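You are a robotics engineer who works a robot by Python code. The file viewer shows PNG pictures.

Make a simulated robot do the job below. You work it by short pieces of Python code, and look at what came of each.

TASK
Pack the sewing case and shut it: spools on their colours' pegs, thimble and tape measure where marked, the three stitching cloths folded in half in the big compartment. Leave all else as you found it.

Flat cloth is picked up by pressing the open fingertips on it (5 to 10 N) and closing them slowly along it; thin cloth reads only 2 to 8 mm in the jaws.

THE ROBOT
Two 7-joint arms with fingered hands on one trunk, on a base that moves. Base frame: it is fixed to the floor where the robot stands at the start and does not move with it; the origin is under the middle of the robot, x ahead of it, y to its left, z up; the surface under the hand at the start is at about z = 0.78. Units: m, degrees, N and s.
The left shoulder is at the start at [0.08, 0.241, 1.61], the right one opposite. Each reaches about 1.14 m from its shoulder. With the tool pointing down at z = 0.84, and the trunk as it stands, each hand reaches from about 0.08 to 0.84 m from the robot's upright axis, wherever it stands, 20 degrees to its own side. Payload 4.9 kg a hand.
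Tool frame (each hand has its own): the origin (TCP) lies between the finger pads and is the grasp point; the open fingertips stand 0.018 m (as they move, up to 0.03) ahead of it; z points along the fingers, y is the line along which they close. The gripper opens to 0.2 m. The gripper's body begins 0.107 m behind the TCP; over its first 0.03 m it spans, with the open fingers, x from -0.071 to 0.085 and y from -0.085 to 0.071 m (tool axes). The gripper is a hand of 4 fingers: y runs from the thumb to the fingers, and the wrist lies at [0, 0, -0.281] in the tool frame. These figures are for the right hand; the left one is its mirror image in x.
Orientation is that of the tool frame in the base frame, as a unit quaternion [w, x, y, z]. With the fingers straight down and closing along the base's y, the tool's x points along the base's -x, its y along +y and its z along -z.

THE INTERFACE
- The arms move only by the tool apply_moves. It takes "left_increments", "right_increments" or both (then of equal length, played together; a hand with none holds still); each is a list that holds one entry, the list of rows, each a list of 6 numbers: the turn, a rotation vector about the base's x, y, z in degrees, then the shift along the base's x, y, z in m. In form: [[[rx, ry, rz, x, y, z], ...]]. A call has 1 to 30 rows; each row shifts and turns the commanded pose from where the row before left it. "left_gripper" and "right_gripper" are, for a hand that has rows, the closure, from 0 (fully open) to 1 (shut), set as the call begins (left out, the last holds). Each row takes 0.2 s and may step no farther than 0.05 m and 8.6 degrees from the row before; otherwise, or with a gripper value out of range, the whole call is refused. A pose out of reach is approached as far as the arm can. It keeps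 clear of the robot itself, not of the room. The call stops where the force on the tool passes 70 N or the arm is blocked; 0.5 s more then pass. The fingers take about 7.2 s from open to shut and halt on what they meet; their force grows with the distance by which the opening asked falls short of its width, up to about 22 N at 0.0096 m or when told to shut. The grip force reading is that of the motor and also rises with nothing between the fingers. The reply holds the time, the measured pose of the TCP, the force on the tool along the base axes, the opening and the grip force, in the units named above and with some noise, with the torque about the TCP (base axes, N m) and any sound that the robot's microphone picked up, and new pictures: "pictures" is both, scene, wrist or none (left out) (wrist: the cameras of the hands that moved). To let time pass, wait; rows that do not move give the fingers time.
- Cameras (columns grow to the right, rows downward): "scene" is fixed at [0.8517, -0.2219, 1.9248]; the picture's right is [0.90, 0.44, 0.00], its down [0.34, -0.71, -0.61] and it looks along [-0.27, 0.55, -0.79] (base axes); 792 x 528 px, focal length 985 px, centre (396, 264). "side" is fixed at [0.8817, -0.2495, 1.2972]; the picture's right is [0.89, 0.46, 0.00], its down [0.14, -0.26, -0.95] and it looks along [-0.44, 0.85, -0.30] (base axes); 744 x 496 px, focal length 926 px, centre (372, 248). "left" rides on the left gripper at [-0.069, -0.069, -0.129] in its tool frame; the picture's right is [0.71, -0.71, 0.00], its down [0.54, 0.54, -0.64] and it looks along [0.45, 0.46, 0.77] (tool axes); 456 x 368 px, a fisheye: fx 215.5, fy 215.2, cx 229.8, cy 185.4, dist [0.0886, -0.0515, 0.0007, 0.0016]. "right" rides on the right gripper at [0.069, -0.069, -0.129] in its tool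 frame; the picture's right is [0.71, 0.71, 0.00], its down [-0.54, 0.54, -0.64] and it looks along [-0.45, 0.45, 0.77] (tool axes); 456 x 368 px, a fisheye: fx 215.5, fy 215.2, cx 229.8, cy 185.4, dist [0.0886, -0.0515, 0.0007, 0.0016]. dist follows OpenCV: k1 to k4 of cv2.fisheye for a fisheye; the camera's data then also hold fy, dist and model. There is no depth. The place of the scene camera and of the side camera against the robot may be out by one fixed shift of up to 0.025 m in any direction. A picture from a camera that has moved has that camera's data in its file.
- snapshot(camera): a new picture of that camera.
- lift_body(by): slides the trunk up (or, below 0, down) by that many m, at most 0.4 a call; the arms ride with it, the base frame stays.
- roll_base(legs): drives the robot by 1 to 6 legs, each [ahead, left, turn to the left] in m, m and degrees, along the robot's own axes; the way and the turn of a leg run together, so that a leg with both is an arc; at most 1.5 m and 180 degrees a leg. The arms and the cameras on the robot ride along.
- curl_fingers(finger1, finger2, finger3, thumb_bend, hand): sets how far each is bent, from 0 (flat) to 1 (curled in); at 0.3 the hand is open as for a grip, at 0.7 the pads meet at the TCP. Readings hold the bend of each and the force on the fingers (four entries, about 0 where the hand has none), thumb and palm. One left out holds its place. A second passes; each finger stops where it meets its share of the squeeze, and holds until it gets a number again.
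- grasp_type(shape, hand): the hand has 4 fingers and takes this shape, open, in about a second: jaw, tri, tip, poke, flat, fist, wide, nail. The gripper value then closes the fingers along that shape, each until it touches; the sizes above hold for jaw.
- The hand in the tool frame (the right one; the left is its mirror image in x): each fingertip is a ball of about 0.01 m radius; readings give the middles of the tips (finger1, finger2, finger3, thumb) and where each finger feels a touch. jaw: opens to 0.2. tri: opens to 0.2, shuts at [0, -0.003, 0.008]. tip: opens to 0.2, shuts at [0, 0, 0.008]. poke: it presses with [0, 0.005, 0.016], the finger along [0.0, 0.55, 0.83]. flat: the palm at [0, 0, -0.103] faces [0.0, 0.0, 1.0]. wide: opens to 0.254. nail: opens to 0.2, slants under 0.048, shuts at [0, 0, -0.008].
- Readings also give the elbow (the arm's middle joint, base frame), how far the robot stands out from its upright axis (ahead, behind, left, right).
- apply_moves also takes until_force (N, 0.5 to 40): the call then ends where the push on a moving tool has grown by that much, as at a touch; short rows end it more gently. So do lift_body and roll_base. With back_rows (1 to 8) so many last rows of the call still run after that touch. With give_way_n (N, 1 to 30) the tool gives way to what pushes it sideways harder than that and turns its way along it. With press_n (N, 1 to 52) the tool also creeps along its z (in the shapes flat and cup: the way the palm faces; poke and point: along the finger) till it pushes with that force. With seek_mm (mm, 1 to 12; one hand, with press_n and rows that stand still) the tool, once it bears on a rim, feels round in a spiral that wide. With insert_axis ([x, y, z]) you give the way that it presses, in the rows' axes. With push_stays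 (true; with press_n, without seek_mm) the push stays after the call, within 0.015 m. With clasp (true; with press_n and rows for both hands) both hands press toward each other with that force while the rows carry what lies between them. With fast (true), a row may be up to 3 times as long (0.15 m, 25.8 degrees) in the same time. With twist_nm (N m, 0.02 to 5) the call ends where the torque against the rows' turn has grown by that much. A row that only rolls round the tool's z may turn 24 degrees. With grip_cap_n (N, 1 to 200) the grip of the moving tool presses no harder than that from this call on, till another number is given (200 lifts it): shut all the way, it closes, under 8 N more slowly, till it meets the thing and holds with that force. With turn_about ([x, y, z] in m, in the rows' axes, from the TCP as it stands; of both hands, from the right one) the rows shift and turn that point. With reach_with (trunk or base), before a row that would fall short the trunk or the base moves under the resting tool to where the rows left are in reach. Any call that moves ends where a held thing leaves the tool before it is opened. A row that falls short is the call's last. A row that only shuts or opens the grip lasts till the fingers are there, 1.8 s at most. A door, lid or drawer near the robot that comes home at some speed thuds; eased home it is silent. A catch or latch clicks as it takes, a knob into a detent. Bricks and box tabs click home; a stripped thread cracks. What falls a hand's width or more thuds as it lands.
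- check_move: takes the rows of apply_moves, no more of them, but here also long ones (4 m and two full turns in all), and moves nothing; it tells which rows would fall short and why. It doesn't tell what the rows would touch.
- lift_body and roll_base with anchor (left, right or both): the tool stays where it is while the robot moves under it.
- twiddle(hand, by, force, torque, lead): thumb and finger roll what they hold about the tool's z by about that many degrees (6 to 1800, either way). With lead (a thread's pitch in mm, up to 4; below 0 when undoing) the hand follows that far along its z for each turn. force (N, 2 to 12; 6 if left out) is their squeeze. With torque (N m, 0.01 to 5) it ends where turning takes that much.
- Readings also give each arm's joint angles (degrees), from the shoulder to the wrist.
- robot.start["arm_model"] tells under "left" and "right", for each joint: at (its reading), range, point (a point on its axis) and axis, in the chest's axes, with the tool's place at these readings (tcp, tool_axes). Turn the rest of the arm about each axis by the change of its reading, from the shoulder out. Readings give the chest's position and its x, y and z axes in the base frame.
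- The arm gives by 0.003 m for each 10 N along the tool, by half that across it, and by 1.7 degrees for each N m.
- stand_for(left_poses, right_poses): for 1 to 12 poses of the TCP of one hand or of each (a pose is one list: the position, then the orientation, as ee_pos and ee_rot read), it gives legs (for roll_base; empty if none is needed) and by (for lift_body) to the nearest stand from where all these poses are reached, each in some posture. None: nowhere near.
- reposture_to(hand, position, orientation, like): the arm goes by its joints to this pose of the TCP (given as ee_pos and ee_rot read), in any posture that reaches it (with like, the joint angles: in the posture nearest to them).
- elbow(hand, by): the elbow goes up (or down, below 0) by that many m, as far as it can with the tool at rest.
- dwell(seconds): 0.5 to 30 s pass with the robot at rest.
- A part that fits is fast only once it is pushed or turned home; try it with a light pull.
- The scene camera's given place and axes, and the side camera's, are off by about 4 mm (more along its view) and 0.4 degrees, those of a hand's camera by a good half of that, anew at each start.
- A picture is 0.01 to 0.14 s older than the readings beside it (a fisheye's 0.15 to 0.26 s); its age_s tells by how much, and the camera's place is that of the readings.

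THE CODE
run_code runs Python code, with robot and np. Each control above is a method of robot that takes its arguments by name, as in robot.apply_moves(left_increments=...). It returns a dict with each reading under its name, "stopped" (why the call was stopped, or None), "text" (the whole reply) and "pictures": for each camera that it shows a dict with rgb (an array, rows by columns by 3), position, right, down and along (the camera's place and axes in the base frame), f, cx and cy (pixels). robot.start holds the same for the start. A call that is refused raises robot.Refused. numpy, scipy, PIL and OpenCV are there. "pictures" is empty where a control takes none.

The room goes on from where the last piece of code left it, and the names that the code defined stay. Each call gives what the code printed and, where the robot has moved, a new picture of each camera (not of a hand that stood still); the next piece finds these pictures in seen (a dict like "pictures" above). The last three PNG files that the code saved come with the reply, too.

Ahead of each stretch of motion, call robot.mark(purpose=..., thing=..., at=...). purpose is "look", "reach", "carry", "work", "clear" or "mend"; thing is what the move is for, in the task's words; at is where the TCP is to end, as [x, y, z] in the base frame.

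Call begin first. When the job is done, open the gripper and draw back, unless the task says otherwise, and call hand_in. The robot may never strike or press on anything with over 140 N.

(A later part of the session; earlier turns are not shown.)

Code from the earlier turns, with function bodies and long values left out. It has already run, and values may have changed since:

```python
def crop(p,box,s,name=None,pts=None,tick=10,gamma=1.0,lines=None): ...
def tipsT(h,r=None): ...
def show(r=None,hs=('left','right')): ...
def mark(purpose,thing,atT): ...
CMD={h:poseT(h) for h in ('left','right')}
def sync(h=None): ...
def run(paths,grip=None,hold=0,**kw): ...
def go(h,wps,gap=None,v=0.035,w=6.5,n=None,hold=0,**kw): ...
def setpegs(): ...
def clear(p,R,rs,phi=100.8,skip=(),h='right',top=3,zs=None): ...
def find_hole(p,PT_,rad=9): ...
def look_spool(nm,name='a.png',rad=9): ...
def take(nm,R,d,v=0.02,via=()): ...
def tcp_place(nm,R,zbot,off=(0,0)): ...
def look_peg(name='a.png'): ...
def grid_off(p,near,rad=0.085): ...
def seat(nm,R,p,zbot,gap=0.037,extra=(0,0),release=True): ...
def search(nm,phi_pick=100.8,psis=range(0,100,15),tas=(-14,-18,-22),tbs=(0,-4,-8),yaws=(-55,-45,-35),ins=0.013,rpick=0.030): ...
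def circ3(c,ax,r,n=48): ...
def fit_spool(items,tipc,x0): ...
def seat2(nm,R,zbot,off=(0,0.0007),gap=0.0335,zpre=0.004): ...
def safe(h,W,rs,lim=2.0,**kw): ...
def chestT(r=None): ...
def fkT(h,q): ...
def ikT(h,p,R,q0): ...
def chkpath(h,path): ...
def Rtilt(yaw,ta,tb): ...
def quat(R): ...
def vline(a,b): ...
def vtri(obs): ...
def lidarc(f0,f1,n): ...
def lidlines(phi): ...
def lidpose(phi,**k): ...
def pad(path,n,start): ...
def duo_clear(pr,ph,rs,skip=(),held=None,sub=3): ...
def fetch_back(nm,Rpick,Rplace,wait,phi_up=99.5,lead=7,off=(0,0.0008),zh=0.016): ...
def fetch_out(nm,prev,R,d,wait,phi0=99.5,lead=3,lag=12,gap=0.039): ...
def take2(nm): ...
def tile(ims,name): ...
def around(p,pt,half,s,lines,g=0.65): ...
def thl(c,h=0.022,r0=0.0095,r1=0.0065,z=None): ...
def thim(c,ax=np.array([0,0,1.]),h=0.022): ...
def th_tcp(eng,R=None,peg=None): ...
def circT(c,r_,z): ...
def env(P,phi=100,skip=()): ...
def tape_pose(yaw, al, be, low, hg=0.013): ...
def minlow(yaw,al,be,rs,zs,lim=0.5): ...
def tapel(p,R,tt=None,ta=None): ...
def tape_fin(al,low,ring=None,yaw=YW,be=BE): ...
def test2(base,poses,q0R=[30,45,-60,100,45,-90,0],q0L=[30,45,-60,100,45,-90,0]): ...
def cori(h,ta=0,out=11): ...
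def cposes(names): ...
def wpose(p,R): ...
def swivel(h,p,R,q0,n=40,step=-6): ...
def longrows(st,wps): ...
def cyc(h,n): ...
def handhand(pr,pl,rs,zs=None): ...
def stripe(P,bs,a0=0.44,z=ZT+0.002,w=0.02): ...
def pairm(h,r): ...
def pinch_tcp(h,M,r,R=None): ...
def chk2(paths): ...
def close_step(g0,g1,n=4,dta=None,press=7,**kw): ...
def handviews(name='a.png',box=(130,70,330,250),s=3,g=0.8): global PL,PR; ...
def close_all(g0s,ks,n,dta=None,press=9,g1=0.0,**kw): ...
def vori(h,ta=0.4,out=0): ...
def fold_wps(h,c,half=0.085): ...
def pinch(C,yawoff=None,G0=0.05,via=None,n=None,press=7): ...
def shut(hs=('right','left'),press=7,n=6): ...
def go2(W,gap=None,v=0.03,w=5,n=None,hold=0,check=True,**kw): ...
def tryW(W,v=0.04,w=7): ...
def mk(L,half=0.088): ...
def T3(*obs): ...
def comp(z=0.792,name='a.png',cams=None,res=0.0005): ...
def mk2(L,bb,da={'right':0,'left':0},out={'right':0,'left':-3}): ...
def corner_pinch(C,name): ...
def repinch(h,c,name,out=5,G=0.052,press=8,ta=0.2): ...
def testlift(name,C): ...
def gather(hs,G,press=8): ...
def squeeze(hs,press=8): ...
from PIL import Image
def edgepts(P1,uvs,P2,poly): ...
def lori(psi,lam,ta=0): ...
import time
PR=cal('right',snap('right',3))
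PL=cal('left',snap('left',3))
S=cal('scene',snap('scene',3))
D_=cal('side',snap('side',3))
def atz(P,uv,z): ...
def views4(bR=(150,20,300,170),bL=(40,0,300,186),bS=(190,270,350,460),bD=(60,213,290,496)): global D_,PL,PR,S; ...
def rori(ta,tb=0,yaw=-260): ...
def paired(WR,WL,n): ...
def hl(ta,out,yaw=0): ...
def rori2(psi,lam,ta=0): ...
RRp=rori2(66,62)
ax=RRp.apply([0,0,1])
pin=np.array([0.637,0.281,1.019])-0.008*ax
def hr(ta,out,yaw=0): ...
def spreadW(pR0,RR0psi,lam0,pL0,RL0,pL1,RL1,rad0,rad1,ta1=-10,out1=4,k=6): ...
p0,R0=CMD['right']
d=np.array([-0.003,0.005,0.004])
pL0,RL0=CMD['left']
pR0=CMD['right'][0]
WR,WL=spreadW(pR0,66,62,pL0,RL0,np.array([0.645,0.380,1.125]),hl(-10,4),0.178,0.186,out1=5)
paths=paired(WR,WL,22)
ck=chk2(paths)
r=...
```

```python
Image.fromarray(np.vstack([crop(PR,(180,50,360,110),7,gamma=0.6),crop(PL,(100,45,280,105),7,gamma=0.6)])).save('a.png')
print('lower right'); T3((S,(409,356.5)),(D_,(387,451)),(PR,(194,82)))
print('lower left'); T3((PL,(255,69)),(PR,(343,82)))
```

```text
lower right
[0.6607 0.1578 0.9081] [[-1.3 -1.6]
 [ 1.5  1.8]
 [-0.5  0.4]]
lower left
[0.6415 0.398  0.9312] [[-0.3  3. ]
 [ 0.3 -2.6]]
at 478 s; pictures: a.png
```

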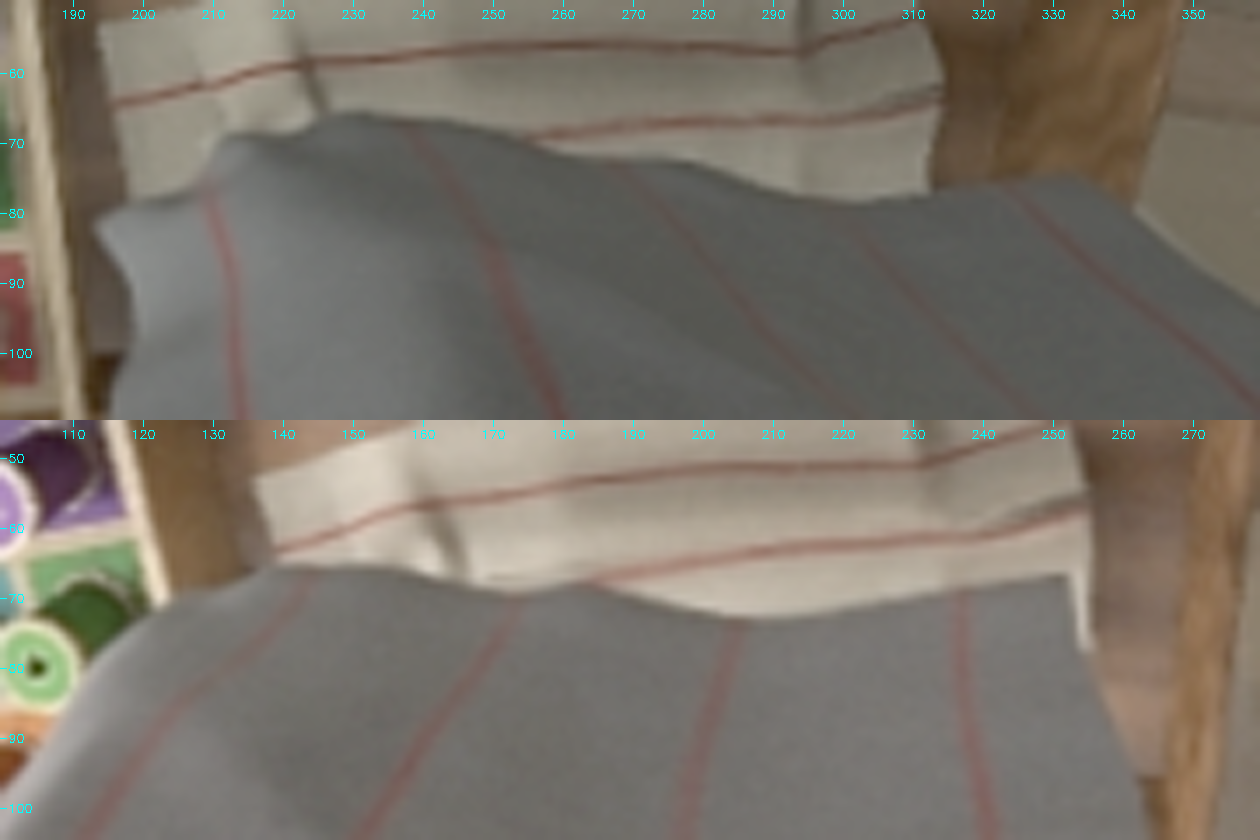

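```python
T3((PL,(252,66.5)),(PR,(332,74.5)))
for a_,b_ in [((237,69),(323,76)),((205.5,73),(297,78.5)),((174,69.5),(266.5,72.5)),((144,66),(237.5,66.5))]:
    T3((PL,a_),(PR,b_))
print(np.round(tipsT('left').mean(0),4),np.round(tipsT('right').mean(0),4))
```

```text
[0.6461 0.3946 0.8981] [[-0.   0.7]
 [ 0.1 -0.6]]
[0.6472 0.3719 0.9082] [[-0.   0.5]
 [ 0.  -0.5]]
[0.6532 0.3239 0.9119] [[-0.   0.8]
 [ 0.  -0.7]]
[0.6469 0.273  0.9071] [[ 0.   0.5]
 [ 0.  -0.5]]
[0.635  0.226  0.9126] [[ 0.   0.6]
 [-0.  -0.6]]
[0.6483 0.3775 1.1167] [0.6468 0.1943 1.113 ]
at 478 s; pictures: none, as the robot has not moved
```

```python
sync()
bR,bL=0.199,0.387
def WW(L): 
    return [(np.array([a,bR,z]),hr(ta,o)) for a,z,ta,o in L],[(np.array([a,bL,z]),hl(ta,o)) for a,z,ta,o in L]
L1=[(0.617,1.075,-8,3),(0.608,1.025,-6,3),(0.618,1.004,-8,3),(0.672,0.955,-17,2),(0.721,0.903,-26,1)]
L2=[(0.70,0.887,-18,0),(0.668,0.858,-9,-2),(0.653,0.828,-4,-3)]
WR,WL=WW(L1+L2)
zs=[0.012]*4
for a_,b_ in zip(WR,WL): print(np.round(a_[0],3),clear(*a_,0.011,top=2,zs=zs),clear(*b_,0.011,h='left',top=2,zs=zs))
WR,WL=WW(L1); paths=paired(WR,WL,20)
ck=chk2(paths); print(ck)
if ck.startswith('every'):
    mark('work','gray stitching cloth (lay and fold)',WR[-1][0])
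    r=run(paths,hold=1); show(r)
    time.sleep(1)
    views4(bR=(130,0,400,200),bL=(60,0,330,220),bS=(340,200,520,430),bD=(300,270,550,496))
```

```text
[0.617 0.199 1.075] [(150.3, 'lid', 2, -0.01), (159.4, 'knob', 2, -0.01)] [(150.3, 'lid', 2, -0.01), (184.6, 'front', 3, 0.012)]
[0.608 0.199 1.025] [(134.1, 'front', 3, 0.012), (146.0, 'lid', 2, -0.047)] [(134.1, 'front', 3, 0.012), (137.9, 'lwall', 3, 0.012)]
[0.618 0.199 1.004] [(114.3, 'front', 3, 0.012), (134.3, 'lid', 2, -0.047)] [(114.3, 'front', 3, 0.012), (117.4, 'lwall', 3, 0.012)]
[0.672 0.199 0.955] [(77.8, 'lid', 2, -0.01), (92.5, 'knob', 2, -0.047)] [(70.7, 'lwall', 3, 0.012), (77.8, 'lid', 2, -0.01)]
[0.721 0.199 0.903] [(19.6, 'lid', 2, 0.012), (23.4, 'back', 2, 0.012)] [(19.6, 'lid', 2, 0.012), (23.4, 'back', 2, 0.012)]
[0.7   0.199 0.887] [(32.2, 'back', 1, 0.012), (38.5, 'lid', 1, 0.012)] [(22.2, 'lwall', 3, -0.01), (32.2, 'back', 1, 0.012)]
[0.668 0.199 0.858] [(34.8, 'div', 3, -0.01), (37.0, 'front', 0, -0.047)] [(12.6, 'lwall', 3, -0.018), (37.0, 'front', 0, -0.047)]
[0.653 0.199 0.828] [(14.6, 'floor', 0, 0.012), (15.2, 'front', 0, -0.047)] [(2.2, 'lwall', 3, -0.047), (14.6, 'floor', 0, 0.012)]
every row is in reach
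t 482.2 stopped None base [-0.0447, 0.1651, 22.6] chest z 1.531 
  left [0.7203 0.386  0.9018] zax [ 0.436 -0.023 -0.9  ] F [-1.7 -4.7  1. ] gap 0.0 gf 21.9 ff [0.1, 0.0, 0.1, 0.0, 0.0, 0.0] q [  40.   67. -117.   92.   37.  -54.   26.] elb [0.37 0.68 1.34]
  right [0.7208 0.1995 0.9028] zax [ 0.441  0.02  -0.897] F [-0.5  0.7 -0.6] gap 0.0 gf 21.5 ff [0.0, 0.0, 0.0, 0.0, 0.0, 0.0] q [-77.  44.  94.  90. -37. -62. -57.] elb [0.18 0.24 1.2 ]
at 488 s; pictures: scene, right, left, side, b.png
```

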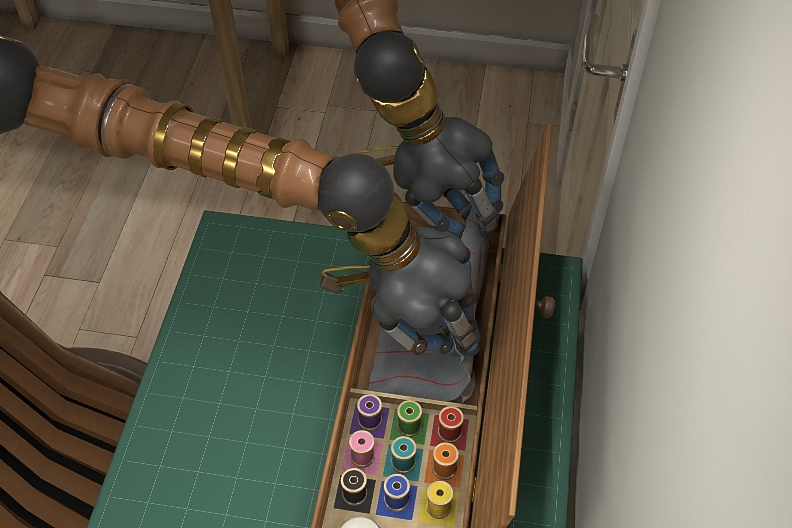

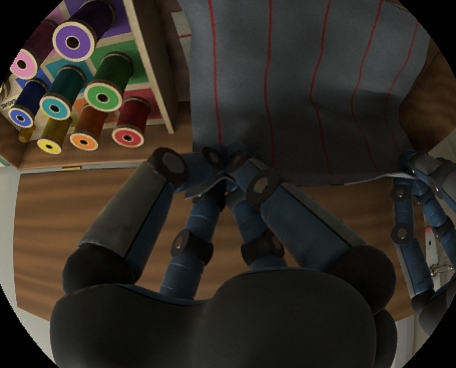

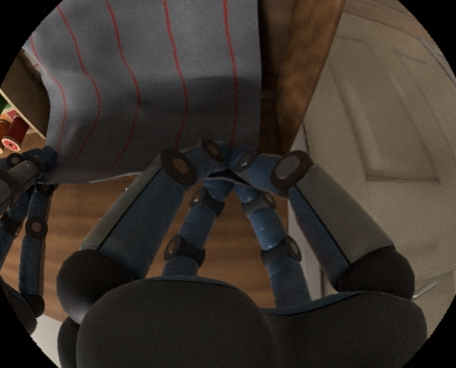

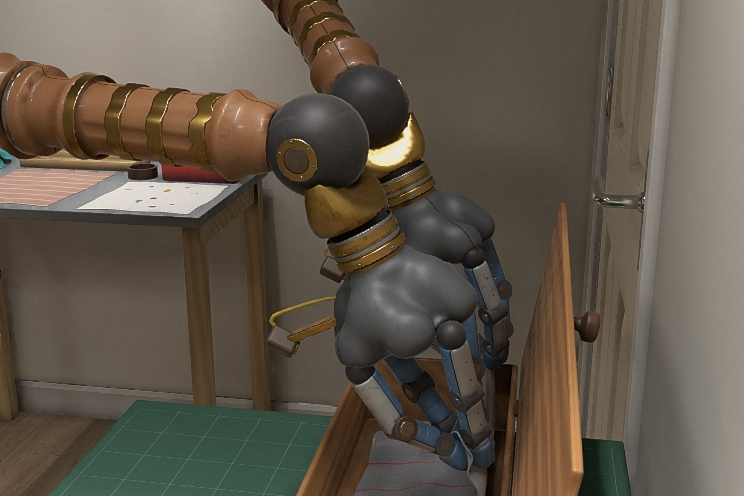

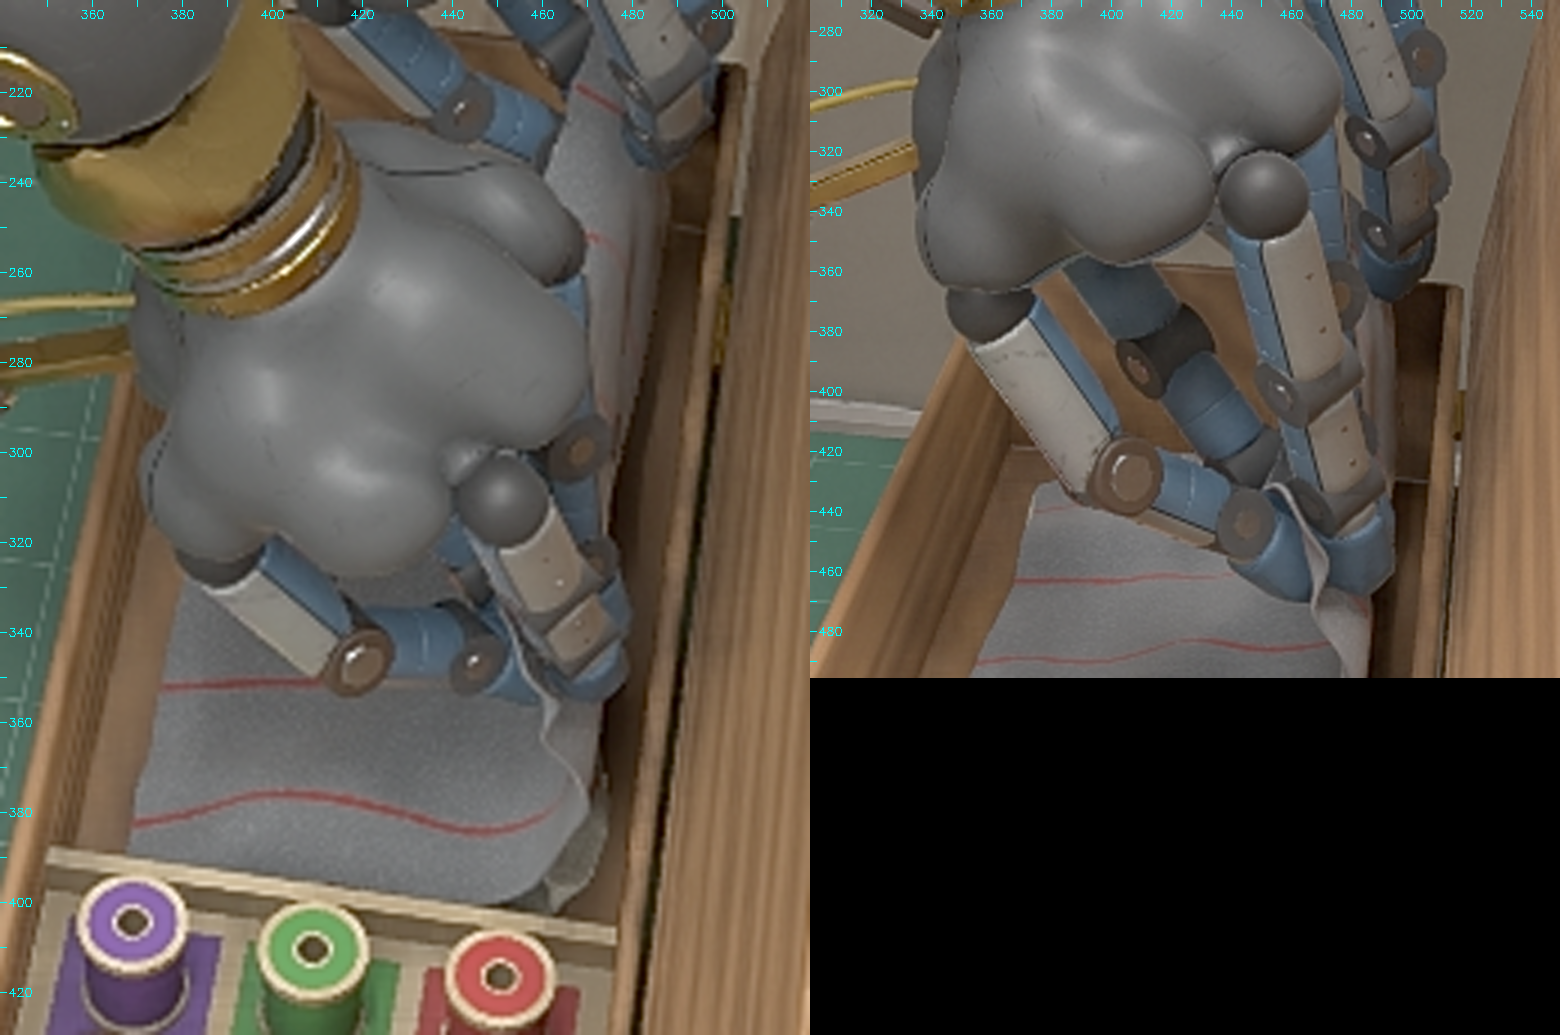

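```python
for uv in [(368,389),(375,352),(379.5,330)]: print(np.round(atz(S,uv,0.797),3))
for uv in [(374,431),(367,463),(355,490)]: print(np.round(atz(D_,uv,0.797),3))
sync()
WR=[(np.array([0.705,0.198,0.885]),hr(-19,0)),(np.array([0.672,0.197,0.858]),hr(-10,-1)),(np.array([0.653,0.196,0.832]),hr(-4,-1))]
WL=[(np.array([0.705,0.384,0.883]),hl(-19,-2)),(np.array([0.672,0.382,0.853]),hl(-10,-5)),(np.array([0.653,0.381,0.824]),hl(-4,-7))]
for a_,b_ in zip(WR,WL): print(np.round(a_[0],3),clear(*a_,0.011,top=2,zs=zs),clear(*b_,0.011,h='left',top=2,zs=zs),handhand([a_],[b_],[0.011]*4,zs))
for G in (0.024,0.03,0.036):
    print(G,clear(*WR[-1],G/2+0.01,top=2),clear(*WL[-1],G/2+0.01,h='left',top=2),handhand([WR[-1]],[WL[-1]],[G/2+0.01]*4))
```

```text
[0.607 0.167 0.797]
[0.606 0.225 0.797]
[0.606 0.261 0.797]
[0.605 0.391 0.797]
[0.61  0.324 0.797]
[0.608 0.272 0.797]
[0.705 0.198 0.885] [(26.7, 'back', 1, 0.012), (33.2, 'lid', 1, 0.012)] [(22.3, 'lwall', 3, -0.01), (26.2, 'back', 1, 0.012)] 43.9
[0.672 0.197 0.858] [(32.7, 'div', 3, -0.01), (39.6, 'front', 0, -0.047)] [(17.0, 'lwall', 3, -0.025), (35.8, 'front', 0, -0.047)] 34.9
[0.653 0.196 0.832] [(16.3, 'front', 0, -0.047), (18.9, 'floor', 0, 0.012)] [(10.1, 'floor', 0, 0.012), (10.5, 'lwall', 3, -0.047)] 31.6
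0.024 [(3.1, 'front', 0, -0.046), (12.6, 'div', 3, -0.018)] [(-2.6, 'lwall', 3, -0.046), (1.9, 'front', 0, -0.046)] 31.6
0.03 [(1.5, 'front', 0, -0.046), (10.6, 'div', 3, -0.01)] [(-4.0, 'lwall', 3, -0.046), (0.1, 'front', 0, -0.046)] 31.6
0.036 [(0.0, 'front', 0, -0.047), (8.5, 'div', 3, -0.011)] [(-5.2, 'lwall', 3, -0.047), (-1.6, 'front', 0, -0.047)] 31.6
at 488 s; pictures: none, as the robot has not moved
```

```python
WR[-1]=(np.array([0.652,0.196,0.833]),hr(-1,0)); WL[-1]=(np.array([0.652,0.379,0.825]),hl(-1,-9))
print(clear(*WR[-1],0.022,top=2),clear(*WL[-1],0.022,h='left',top=2),handhand([WR[-1]],[WL[-1]],[0.022]*4))
paths=paired(WR,WL,11); ck=chk2(paths); print(ck)
if ck.startswith('every'):
    mark('work','gray stitching cloth (fold in half)',WR[-1][0])
    r=run(paths,hold=1); show(r)
    views4(bR=(130,0,400,260),bL=(60,0,330,260),bS=(340,200,520,430),bD=(300,270,550,496))
```

```text
[(6.2, 'front', 0, -0.046), (12.7, 'div', 3, -0.01)] [(3.1, 'front', 0, -0.046), (3.1, 'lwall', 3, -0.046)] 28.6
every row is in reach
t 494.7 stopped None base [-0.0447, 0.1651, 22.6] chest z 1.5309 
  left [0.6524 0.3792 0.8257] zax [ 0.024  0.156 -0.987] F [ 0.5 -2.8 -0.6] gap 0.0 gf 21.8 ff [0.0, 0.0, 0.1, 0.0, 0.0, 0.0] q [  26.   66. -118.   76.   62.  -66.   14.] elb [0.41 0.6  1.33]
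  right [0.6525 0.1949 0.8329] zax [ 0.025 -0.005 -1.   ] F [-1.7  1.2  0. ] gap 0.0 gf 22.5 ff [0.0, 0.0, 0.0, 0.1, 0.0, 0.0] q [-66.  47.  93.  77. -48. -77. -56.] elb [0.24 0.24 1.22]
at 500 s; pictures: scene, right, left, side, b.png
```

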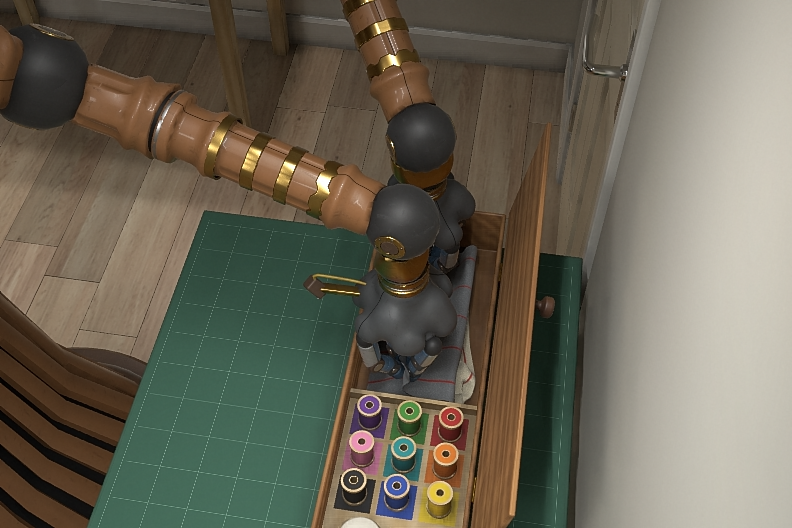

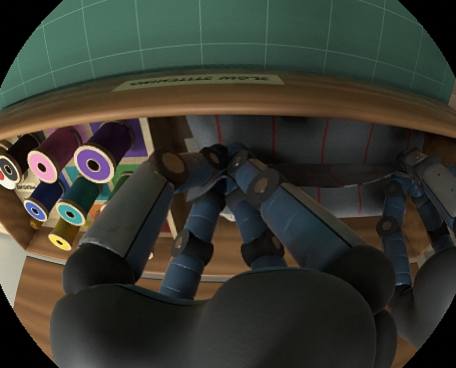

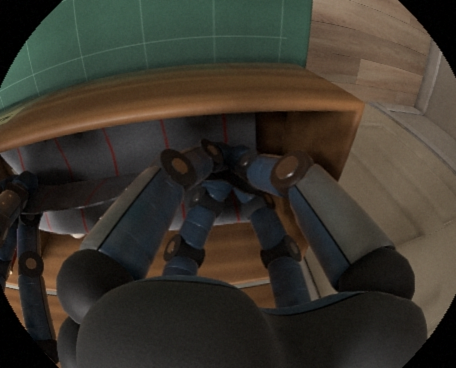

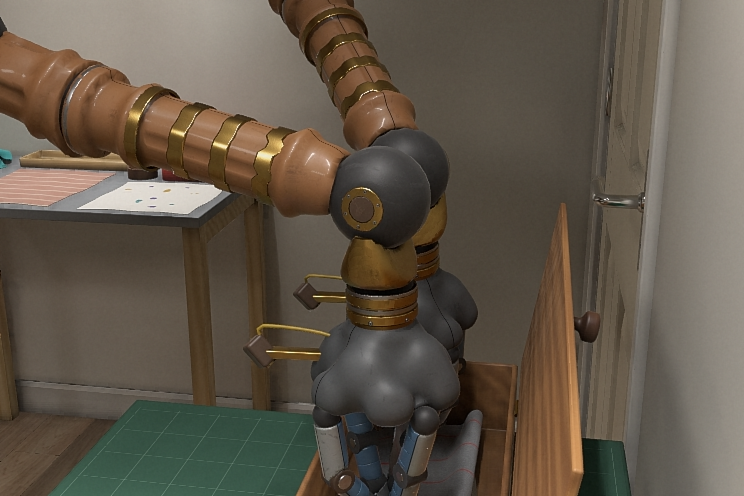

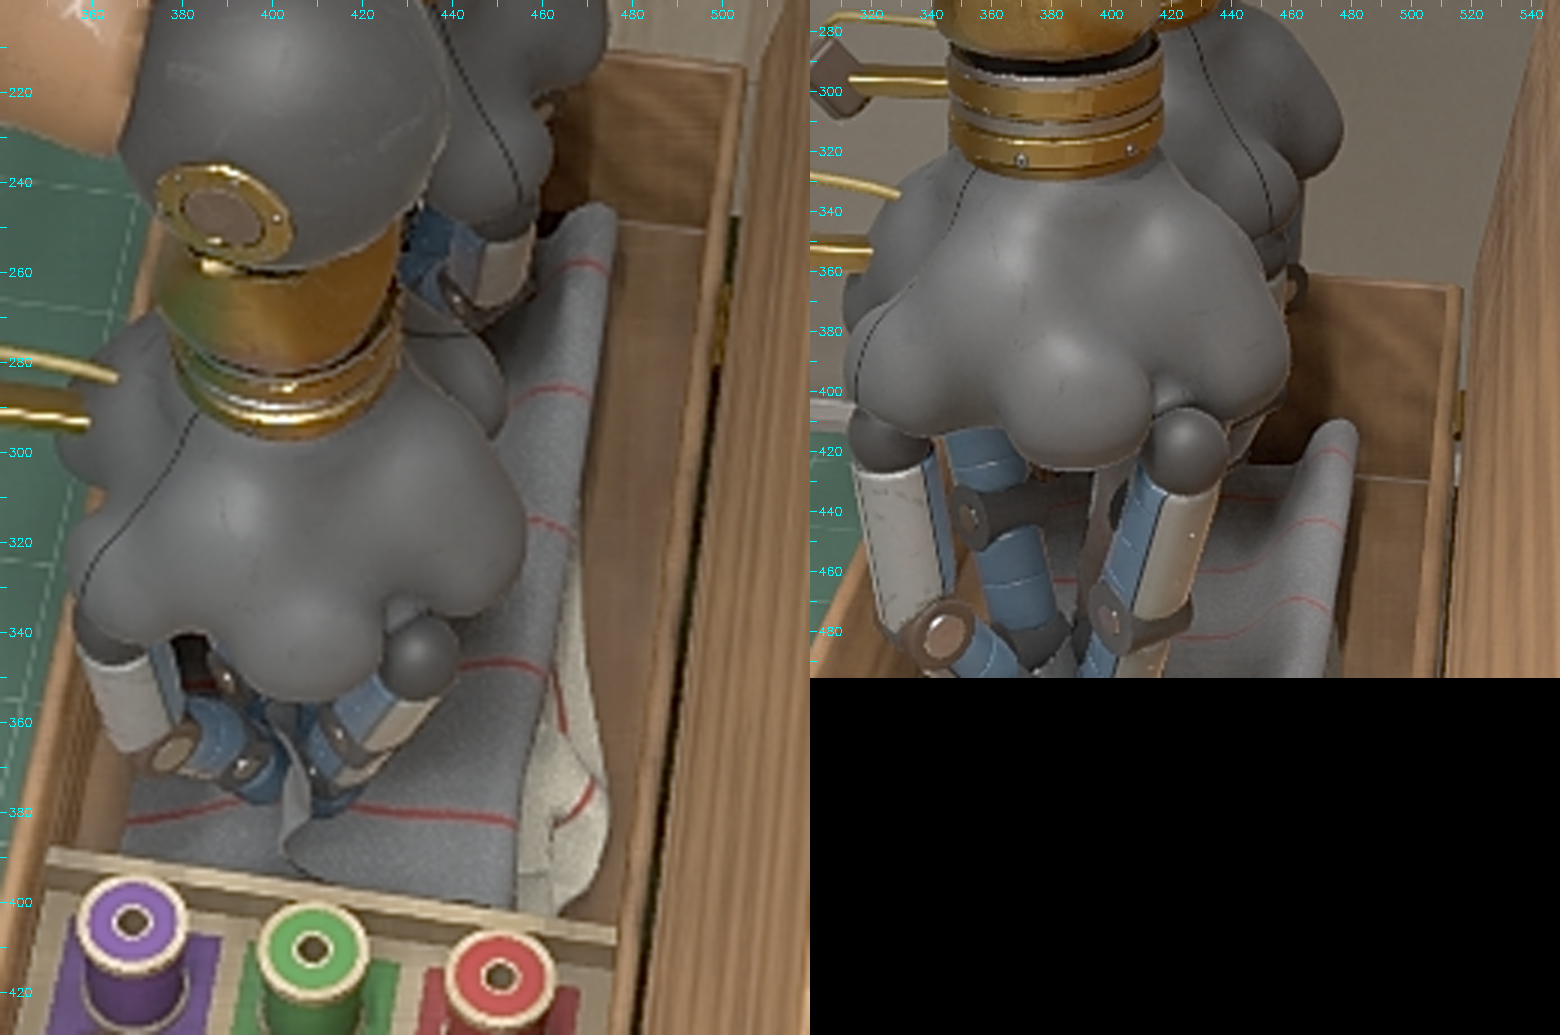

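```python
sync()
mark('clear','gray stitching cloth',CMD['right'][0]+[0,0,0.05])
paths={h:[CMD[h]]*2+[(CMD[h][0]+[0,0,z],CMD[h][1]) for z in (0.002,0.005)] for h in ('left','right')}
r=run(paths,{'left':0.026,'right':0.026},hold=1); show(r)
views4(bR=(130,60,400,260),bL=(0,60,330,260),bS=(340,200,520,430),bD=(300,270,550,496))
```

```text
t 502.5 stopped None base [-0.0447, 0.1651, 22.6] chest z 1.5305 
  left [0.6529 0.3802 0.8302] zax [ 0.025  0.161 -0.987] F [ 1.  -1.  -1.5] gap 0.0258 gf 0.0 ff [0.1, 0.1, 0.0, 0.0, 0.1, 0.0] q [  26.   66. -118.   77.   63.  -67.   14.] elb [0.41 0.6  1.33]
  right [0.6522 0.1947 0.8379] zax [ 0.024 -0.007 -1.   ] F [-0.4 -1.9 -1.2] gap 0.0229 gf 0.1 ff [0.0, 0.0, 0.0, 0.0, 0.1, 0.0] q [-67.  48.  94.  78. -49. -77. -56.] elb [0.24 0.24 1.23]
at 503 s; pictures: scene, right, left, side, b.png
```

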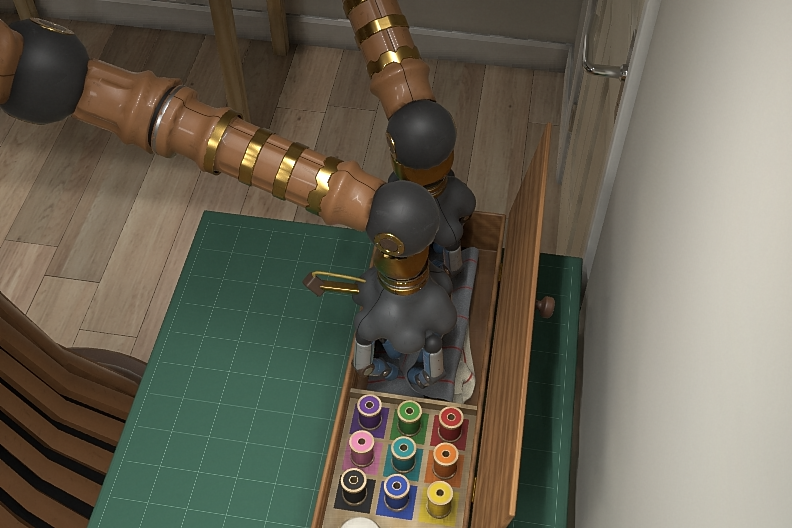

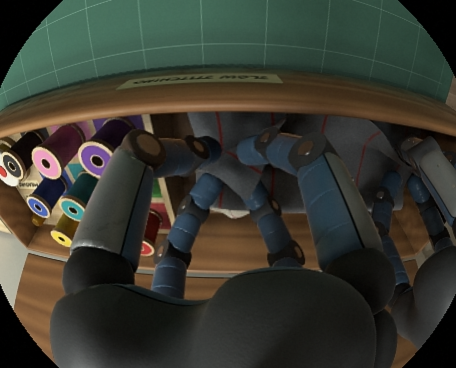

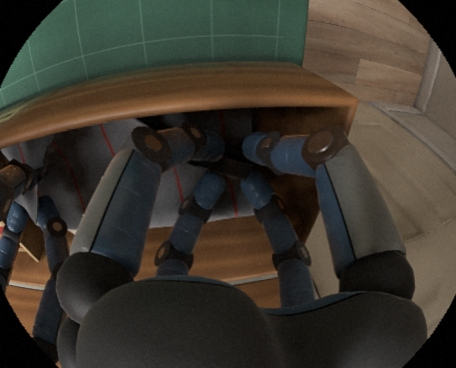

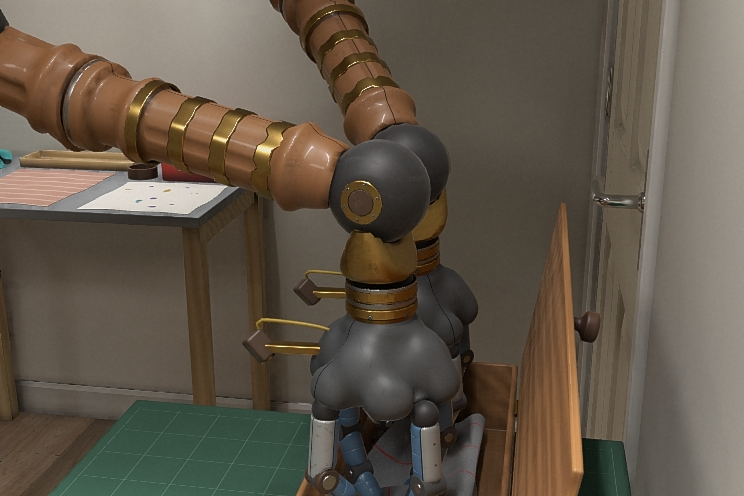

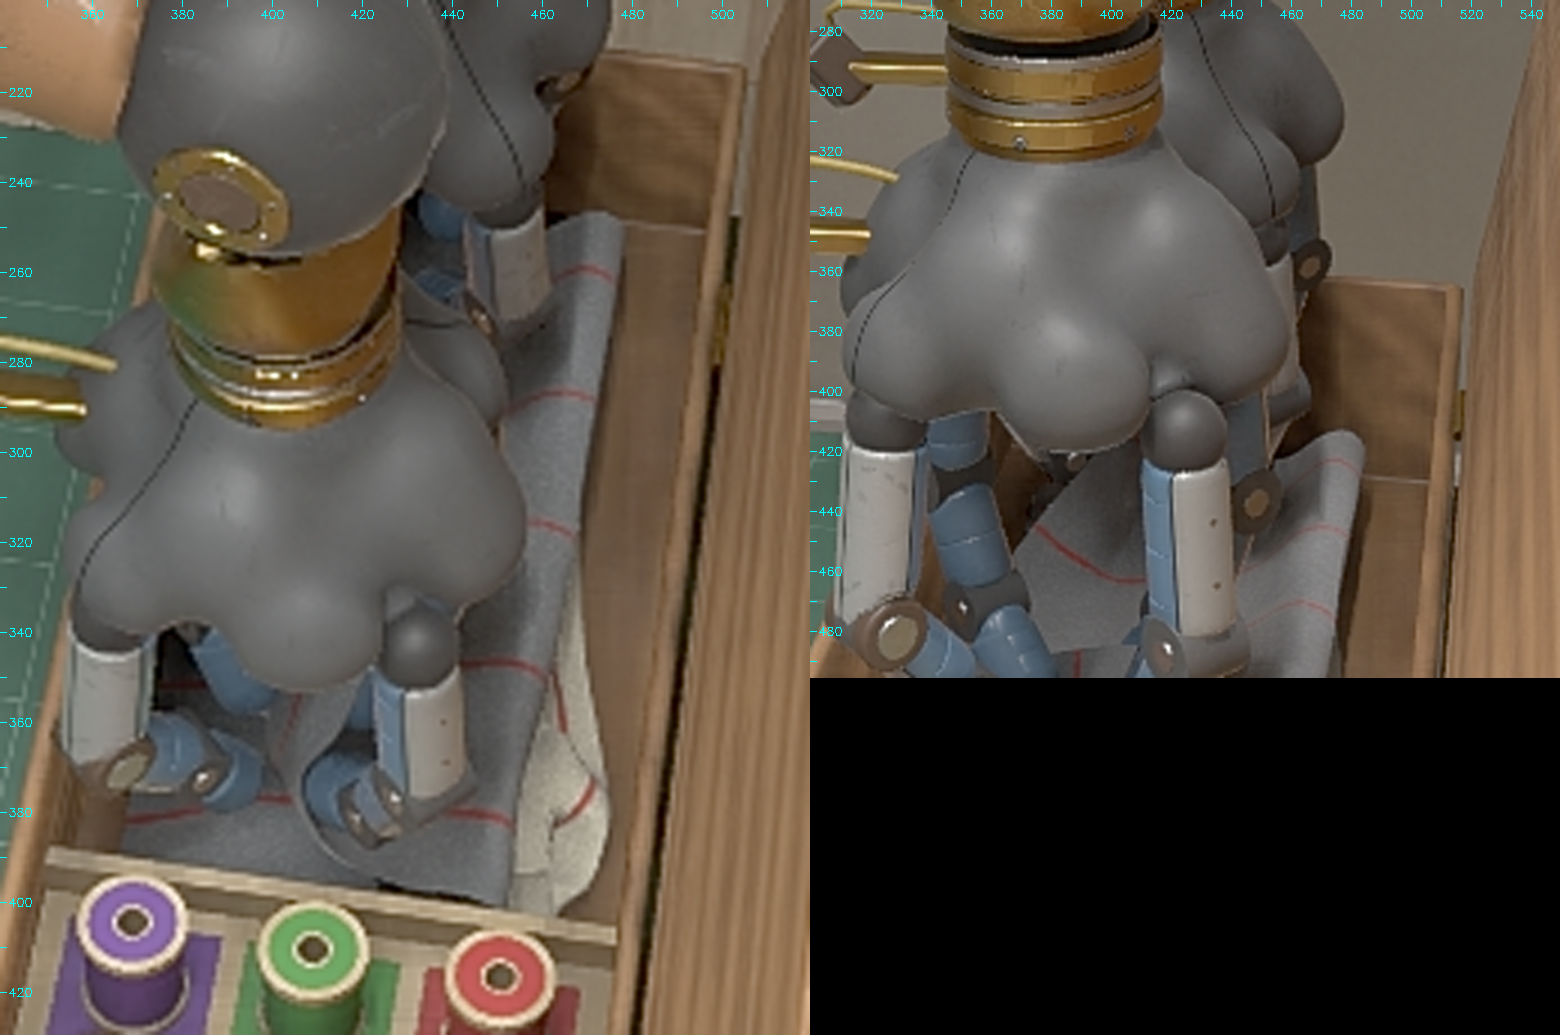

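```python
sync()
WR=[(np.array([0.641,0.197,0.838]),hr(11,0)),(np.array([0.629,0.197,0.846]),hr(21,0)),(np.array([0.617,0.197,0.872]),hr(22,0)),(np.array([0.60,0.197,0.925]),hr(10,2))]
WL=[(np.array([0.642,0.379,0.833]),hl(11,-9)),(np.array([0.630,0.379,0.843]),hl(21,-8)),(np.array([0.617,0.380,0.870]),hl(22,-5)),(np.array([0.60,0.382,0.925]),hl(10,2))]
paths=paired(WR,WL,12)
for a_,b_ in zip(paths['right'],paths['left']): print(np.round(a_[0],3),clear(*a_,0.022,top=2),clear(*b_,0.023,h='left',top=2))
print(chk2(paths))
```

```text
[0.65  0.195 0.838] [(9.9, 'front', 0, -0.046), (13.3, 'div', 2, -0.01)] [(3.1, 'front', 0, -0.046), (5.3, 'lwall', 2, -0.039)]
[0.646 0.196 0.838] [(10.6, 'front', 0, -0.032), (13.6, 'div', 2, -0.01)] [(3.8, 'front', 0, -0.046), (3.8, 'lwall', 2, -0.046)]
[0.64  0.197 0.838] [(9.7, 'front', 0, -0.025), (13.6, 'div', 2, -0.018)] [(1.5, 'lwall', 2, -0.046), (6.4, 'front', 0, -0.046)]
[0.634 0.197 0.841] [(6.8, 'front', 0, -0.01), (13.6, 'div', 2, -0.018)] [(0.4, 'lwall', 2, -0.046), (6.1, 'front', 0, -0.025)]
[0.628 0.197 0.848] [(1.9, 'front', 0, -0.01), (14.5, 'div', 2, -0.01)] [(1.2, 'lwall', 2, -0.046), (1.4, 'front', 0, -0.01)]
[0.621 0.197 0.862] [(-0.0, 'front', 0, -0.001), (21.4, 'div', 2, -0.01)] [(-1.7, 'front', 0, -0.001), (6.6, 'lwall', 2, -0.025)]
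[0.615 0.197 0.877] [(-0.5, 'front', 3, 0.008), (32.6, 'div', 2, -0.01)] [(-3.0, 'front', 0, 0.008), (10.0, 'lwall', 2, -0.01)]
[0.61  0.197 0.89 ] [(9.0, 'front', 3, 0.008), (43.1, 'div', 2, 0.008)] [(7.2, 'front', 0, 0.008), (18.2, 'lwall', 2, -0.01)]
[0.606 0.197 0.902] [(20.2, 'front', 3, 0.008), (51.6, 'peg purple', 2, -0.01)] [(19.5, 'front', 0, 0.008), (27.6, 'lwall', 2, 0.003)]
[0.603 0.197 0.914] [(30.9, 'front', 3, 0.008), (60.1, 'peg purple', 2, -0.01)] [(30.9, 'front', 3, 0.008), (35.8, 'lwall', 2, 0.008)]
[0.601 0.197 0.921] [(37.9, 'front', 3, 0.008), (65.8, 'peg purple', 2, 0.003)] [(38.0, 'front', 3, 0.008), (42.0, 'lwall', 2, 0.008)]
[0.6   0.197 0.925] [(41.1, 'front', 2, 0.008), (68.5, 'peg purple', 2, 0.003)] [(41.3, 'front', 2, 0.008), (45.1, 'lwall', 2, 0.008)]
every row is in reach
at 503 s; pictures: scene, side
```

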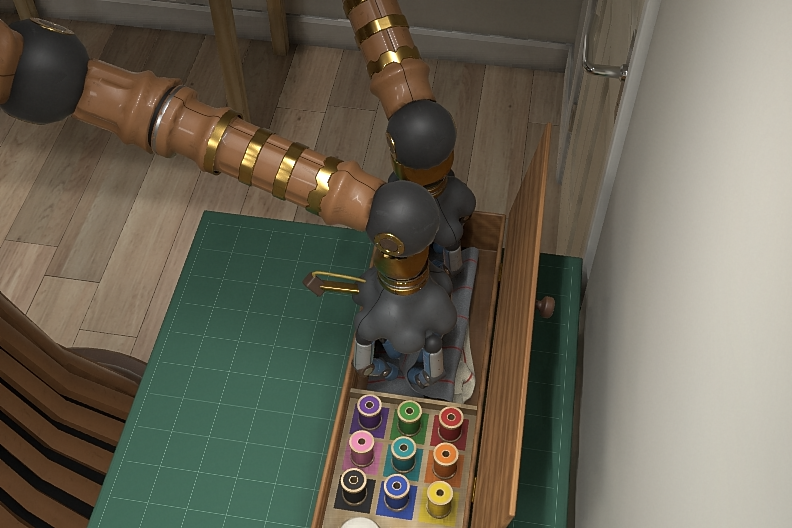

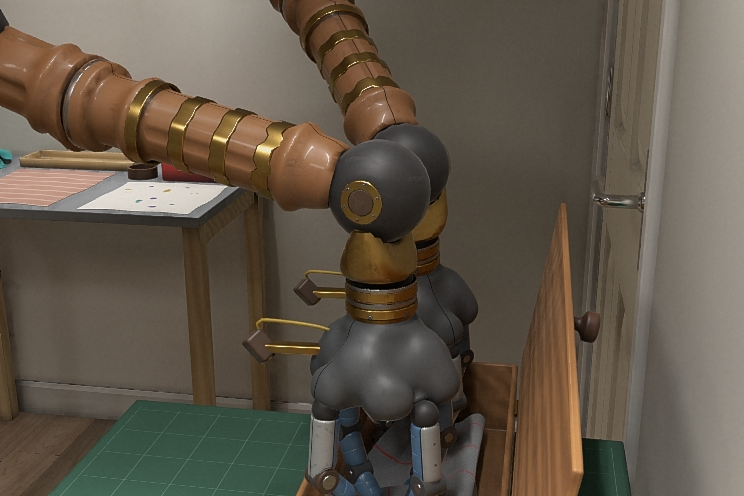

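```python
WR=[(np.array([0.641,0.197,0.838]),hr(11,0)),(np.array([0.631,0.197,0.843]),hr(20,0)),(np.array([0.626,0.197,0.875]),hr(19,0)),(np.array([0.612,0.197,0.935]),hr(6,2))]
WL=[(np.array([0.643,0.376,0.833]),hl(11,-9)),(np.array([0.633,0.375,0.841]),hl(20,-8)),(np.array([0.628,0.377,0.874]),hl(19,-5)),(np.array([0.612,0.380,0.935]),hl(6,2))]
paths=paired(WR,WL,12)
print(min(clear(*a_,0.022,top=1)[0] for a_ in paths['right']),min(clear(*b_,0.023,h='left',top=1)[0] for b_ in paths['left']),handhand(paths['right'],paths['left'],[0.023]*4))
ck=chk2(paths); print(ck)
if ck.startswith('every'):
    mark('clear','gray stitching cloth',WR[-1][0])
    r=run(paths,hold=1); show(r)
    time.sleep(1)
    views4(bR=(130,40,400,260),bL=(0,40,330,260),bS=(340,200,520,430),bD=(300,270,550,496))
    comp(0.805,'c.png')
```

```text
(3.0, 'front', 0, -0.01) (3.3, 'front', 0, -0.046) 24.0
every row is in reach
t 506.0 stopped None base [-0.0447, 0.1651, 22.6] chest z 1.5306 
  left [0.6119 0.3797 0.9355] zax [-0.109 -0.04  -0.993] F [ 0.4  0.9 -1.6] gap 0.0258 gf 0.1 ff [0.1, 0.0, 0.1, 0.0, 0.0, 0.1] q [  38.   70. -111.   91.   75.  -73.    8.] elb [0.38 0.68 1.37]
  right [0.6126 0.1972 0.9348] zax [-0.113  0.04  -0.993] F [-0.2 -0.5 -0.6] gap 0.0269 gf 0.1 ff [0.0, 0.0, 0.0, 0.1, 0.0, 0.0] q [-69.  53.  94.  90. -53. -94. -62.] elb [0.24 0.27 1.26]
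at 506 s; pictures: scene, right, left, side, b.png, c.png
```

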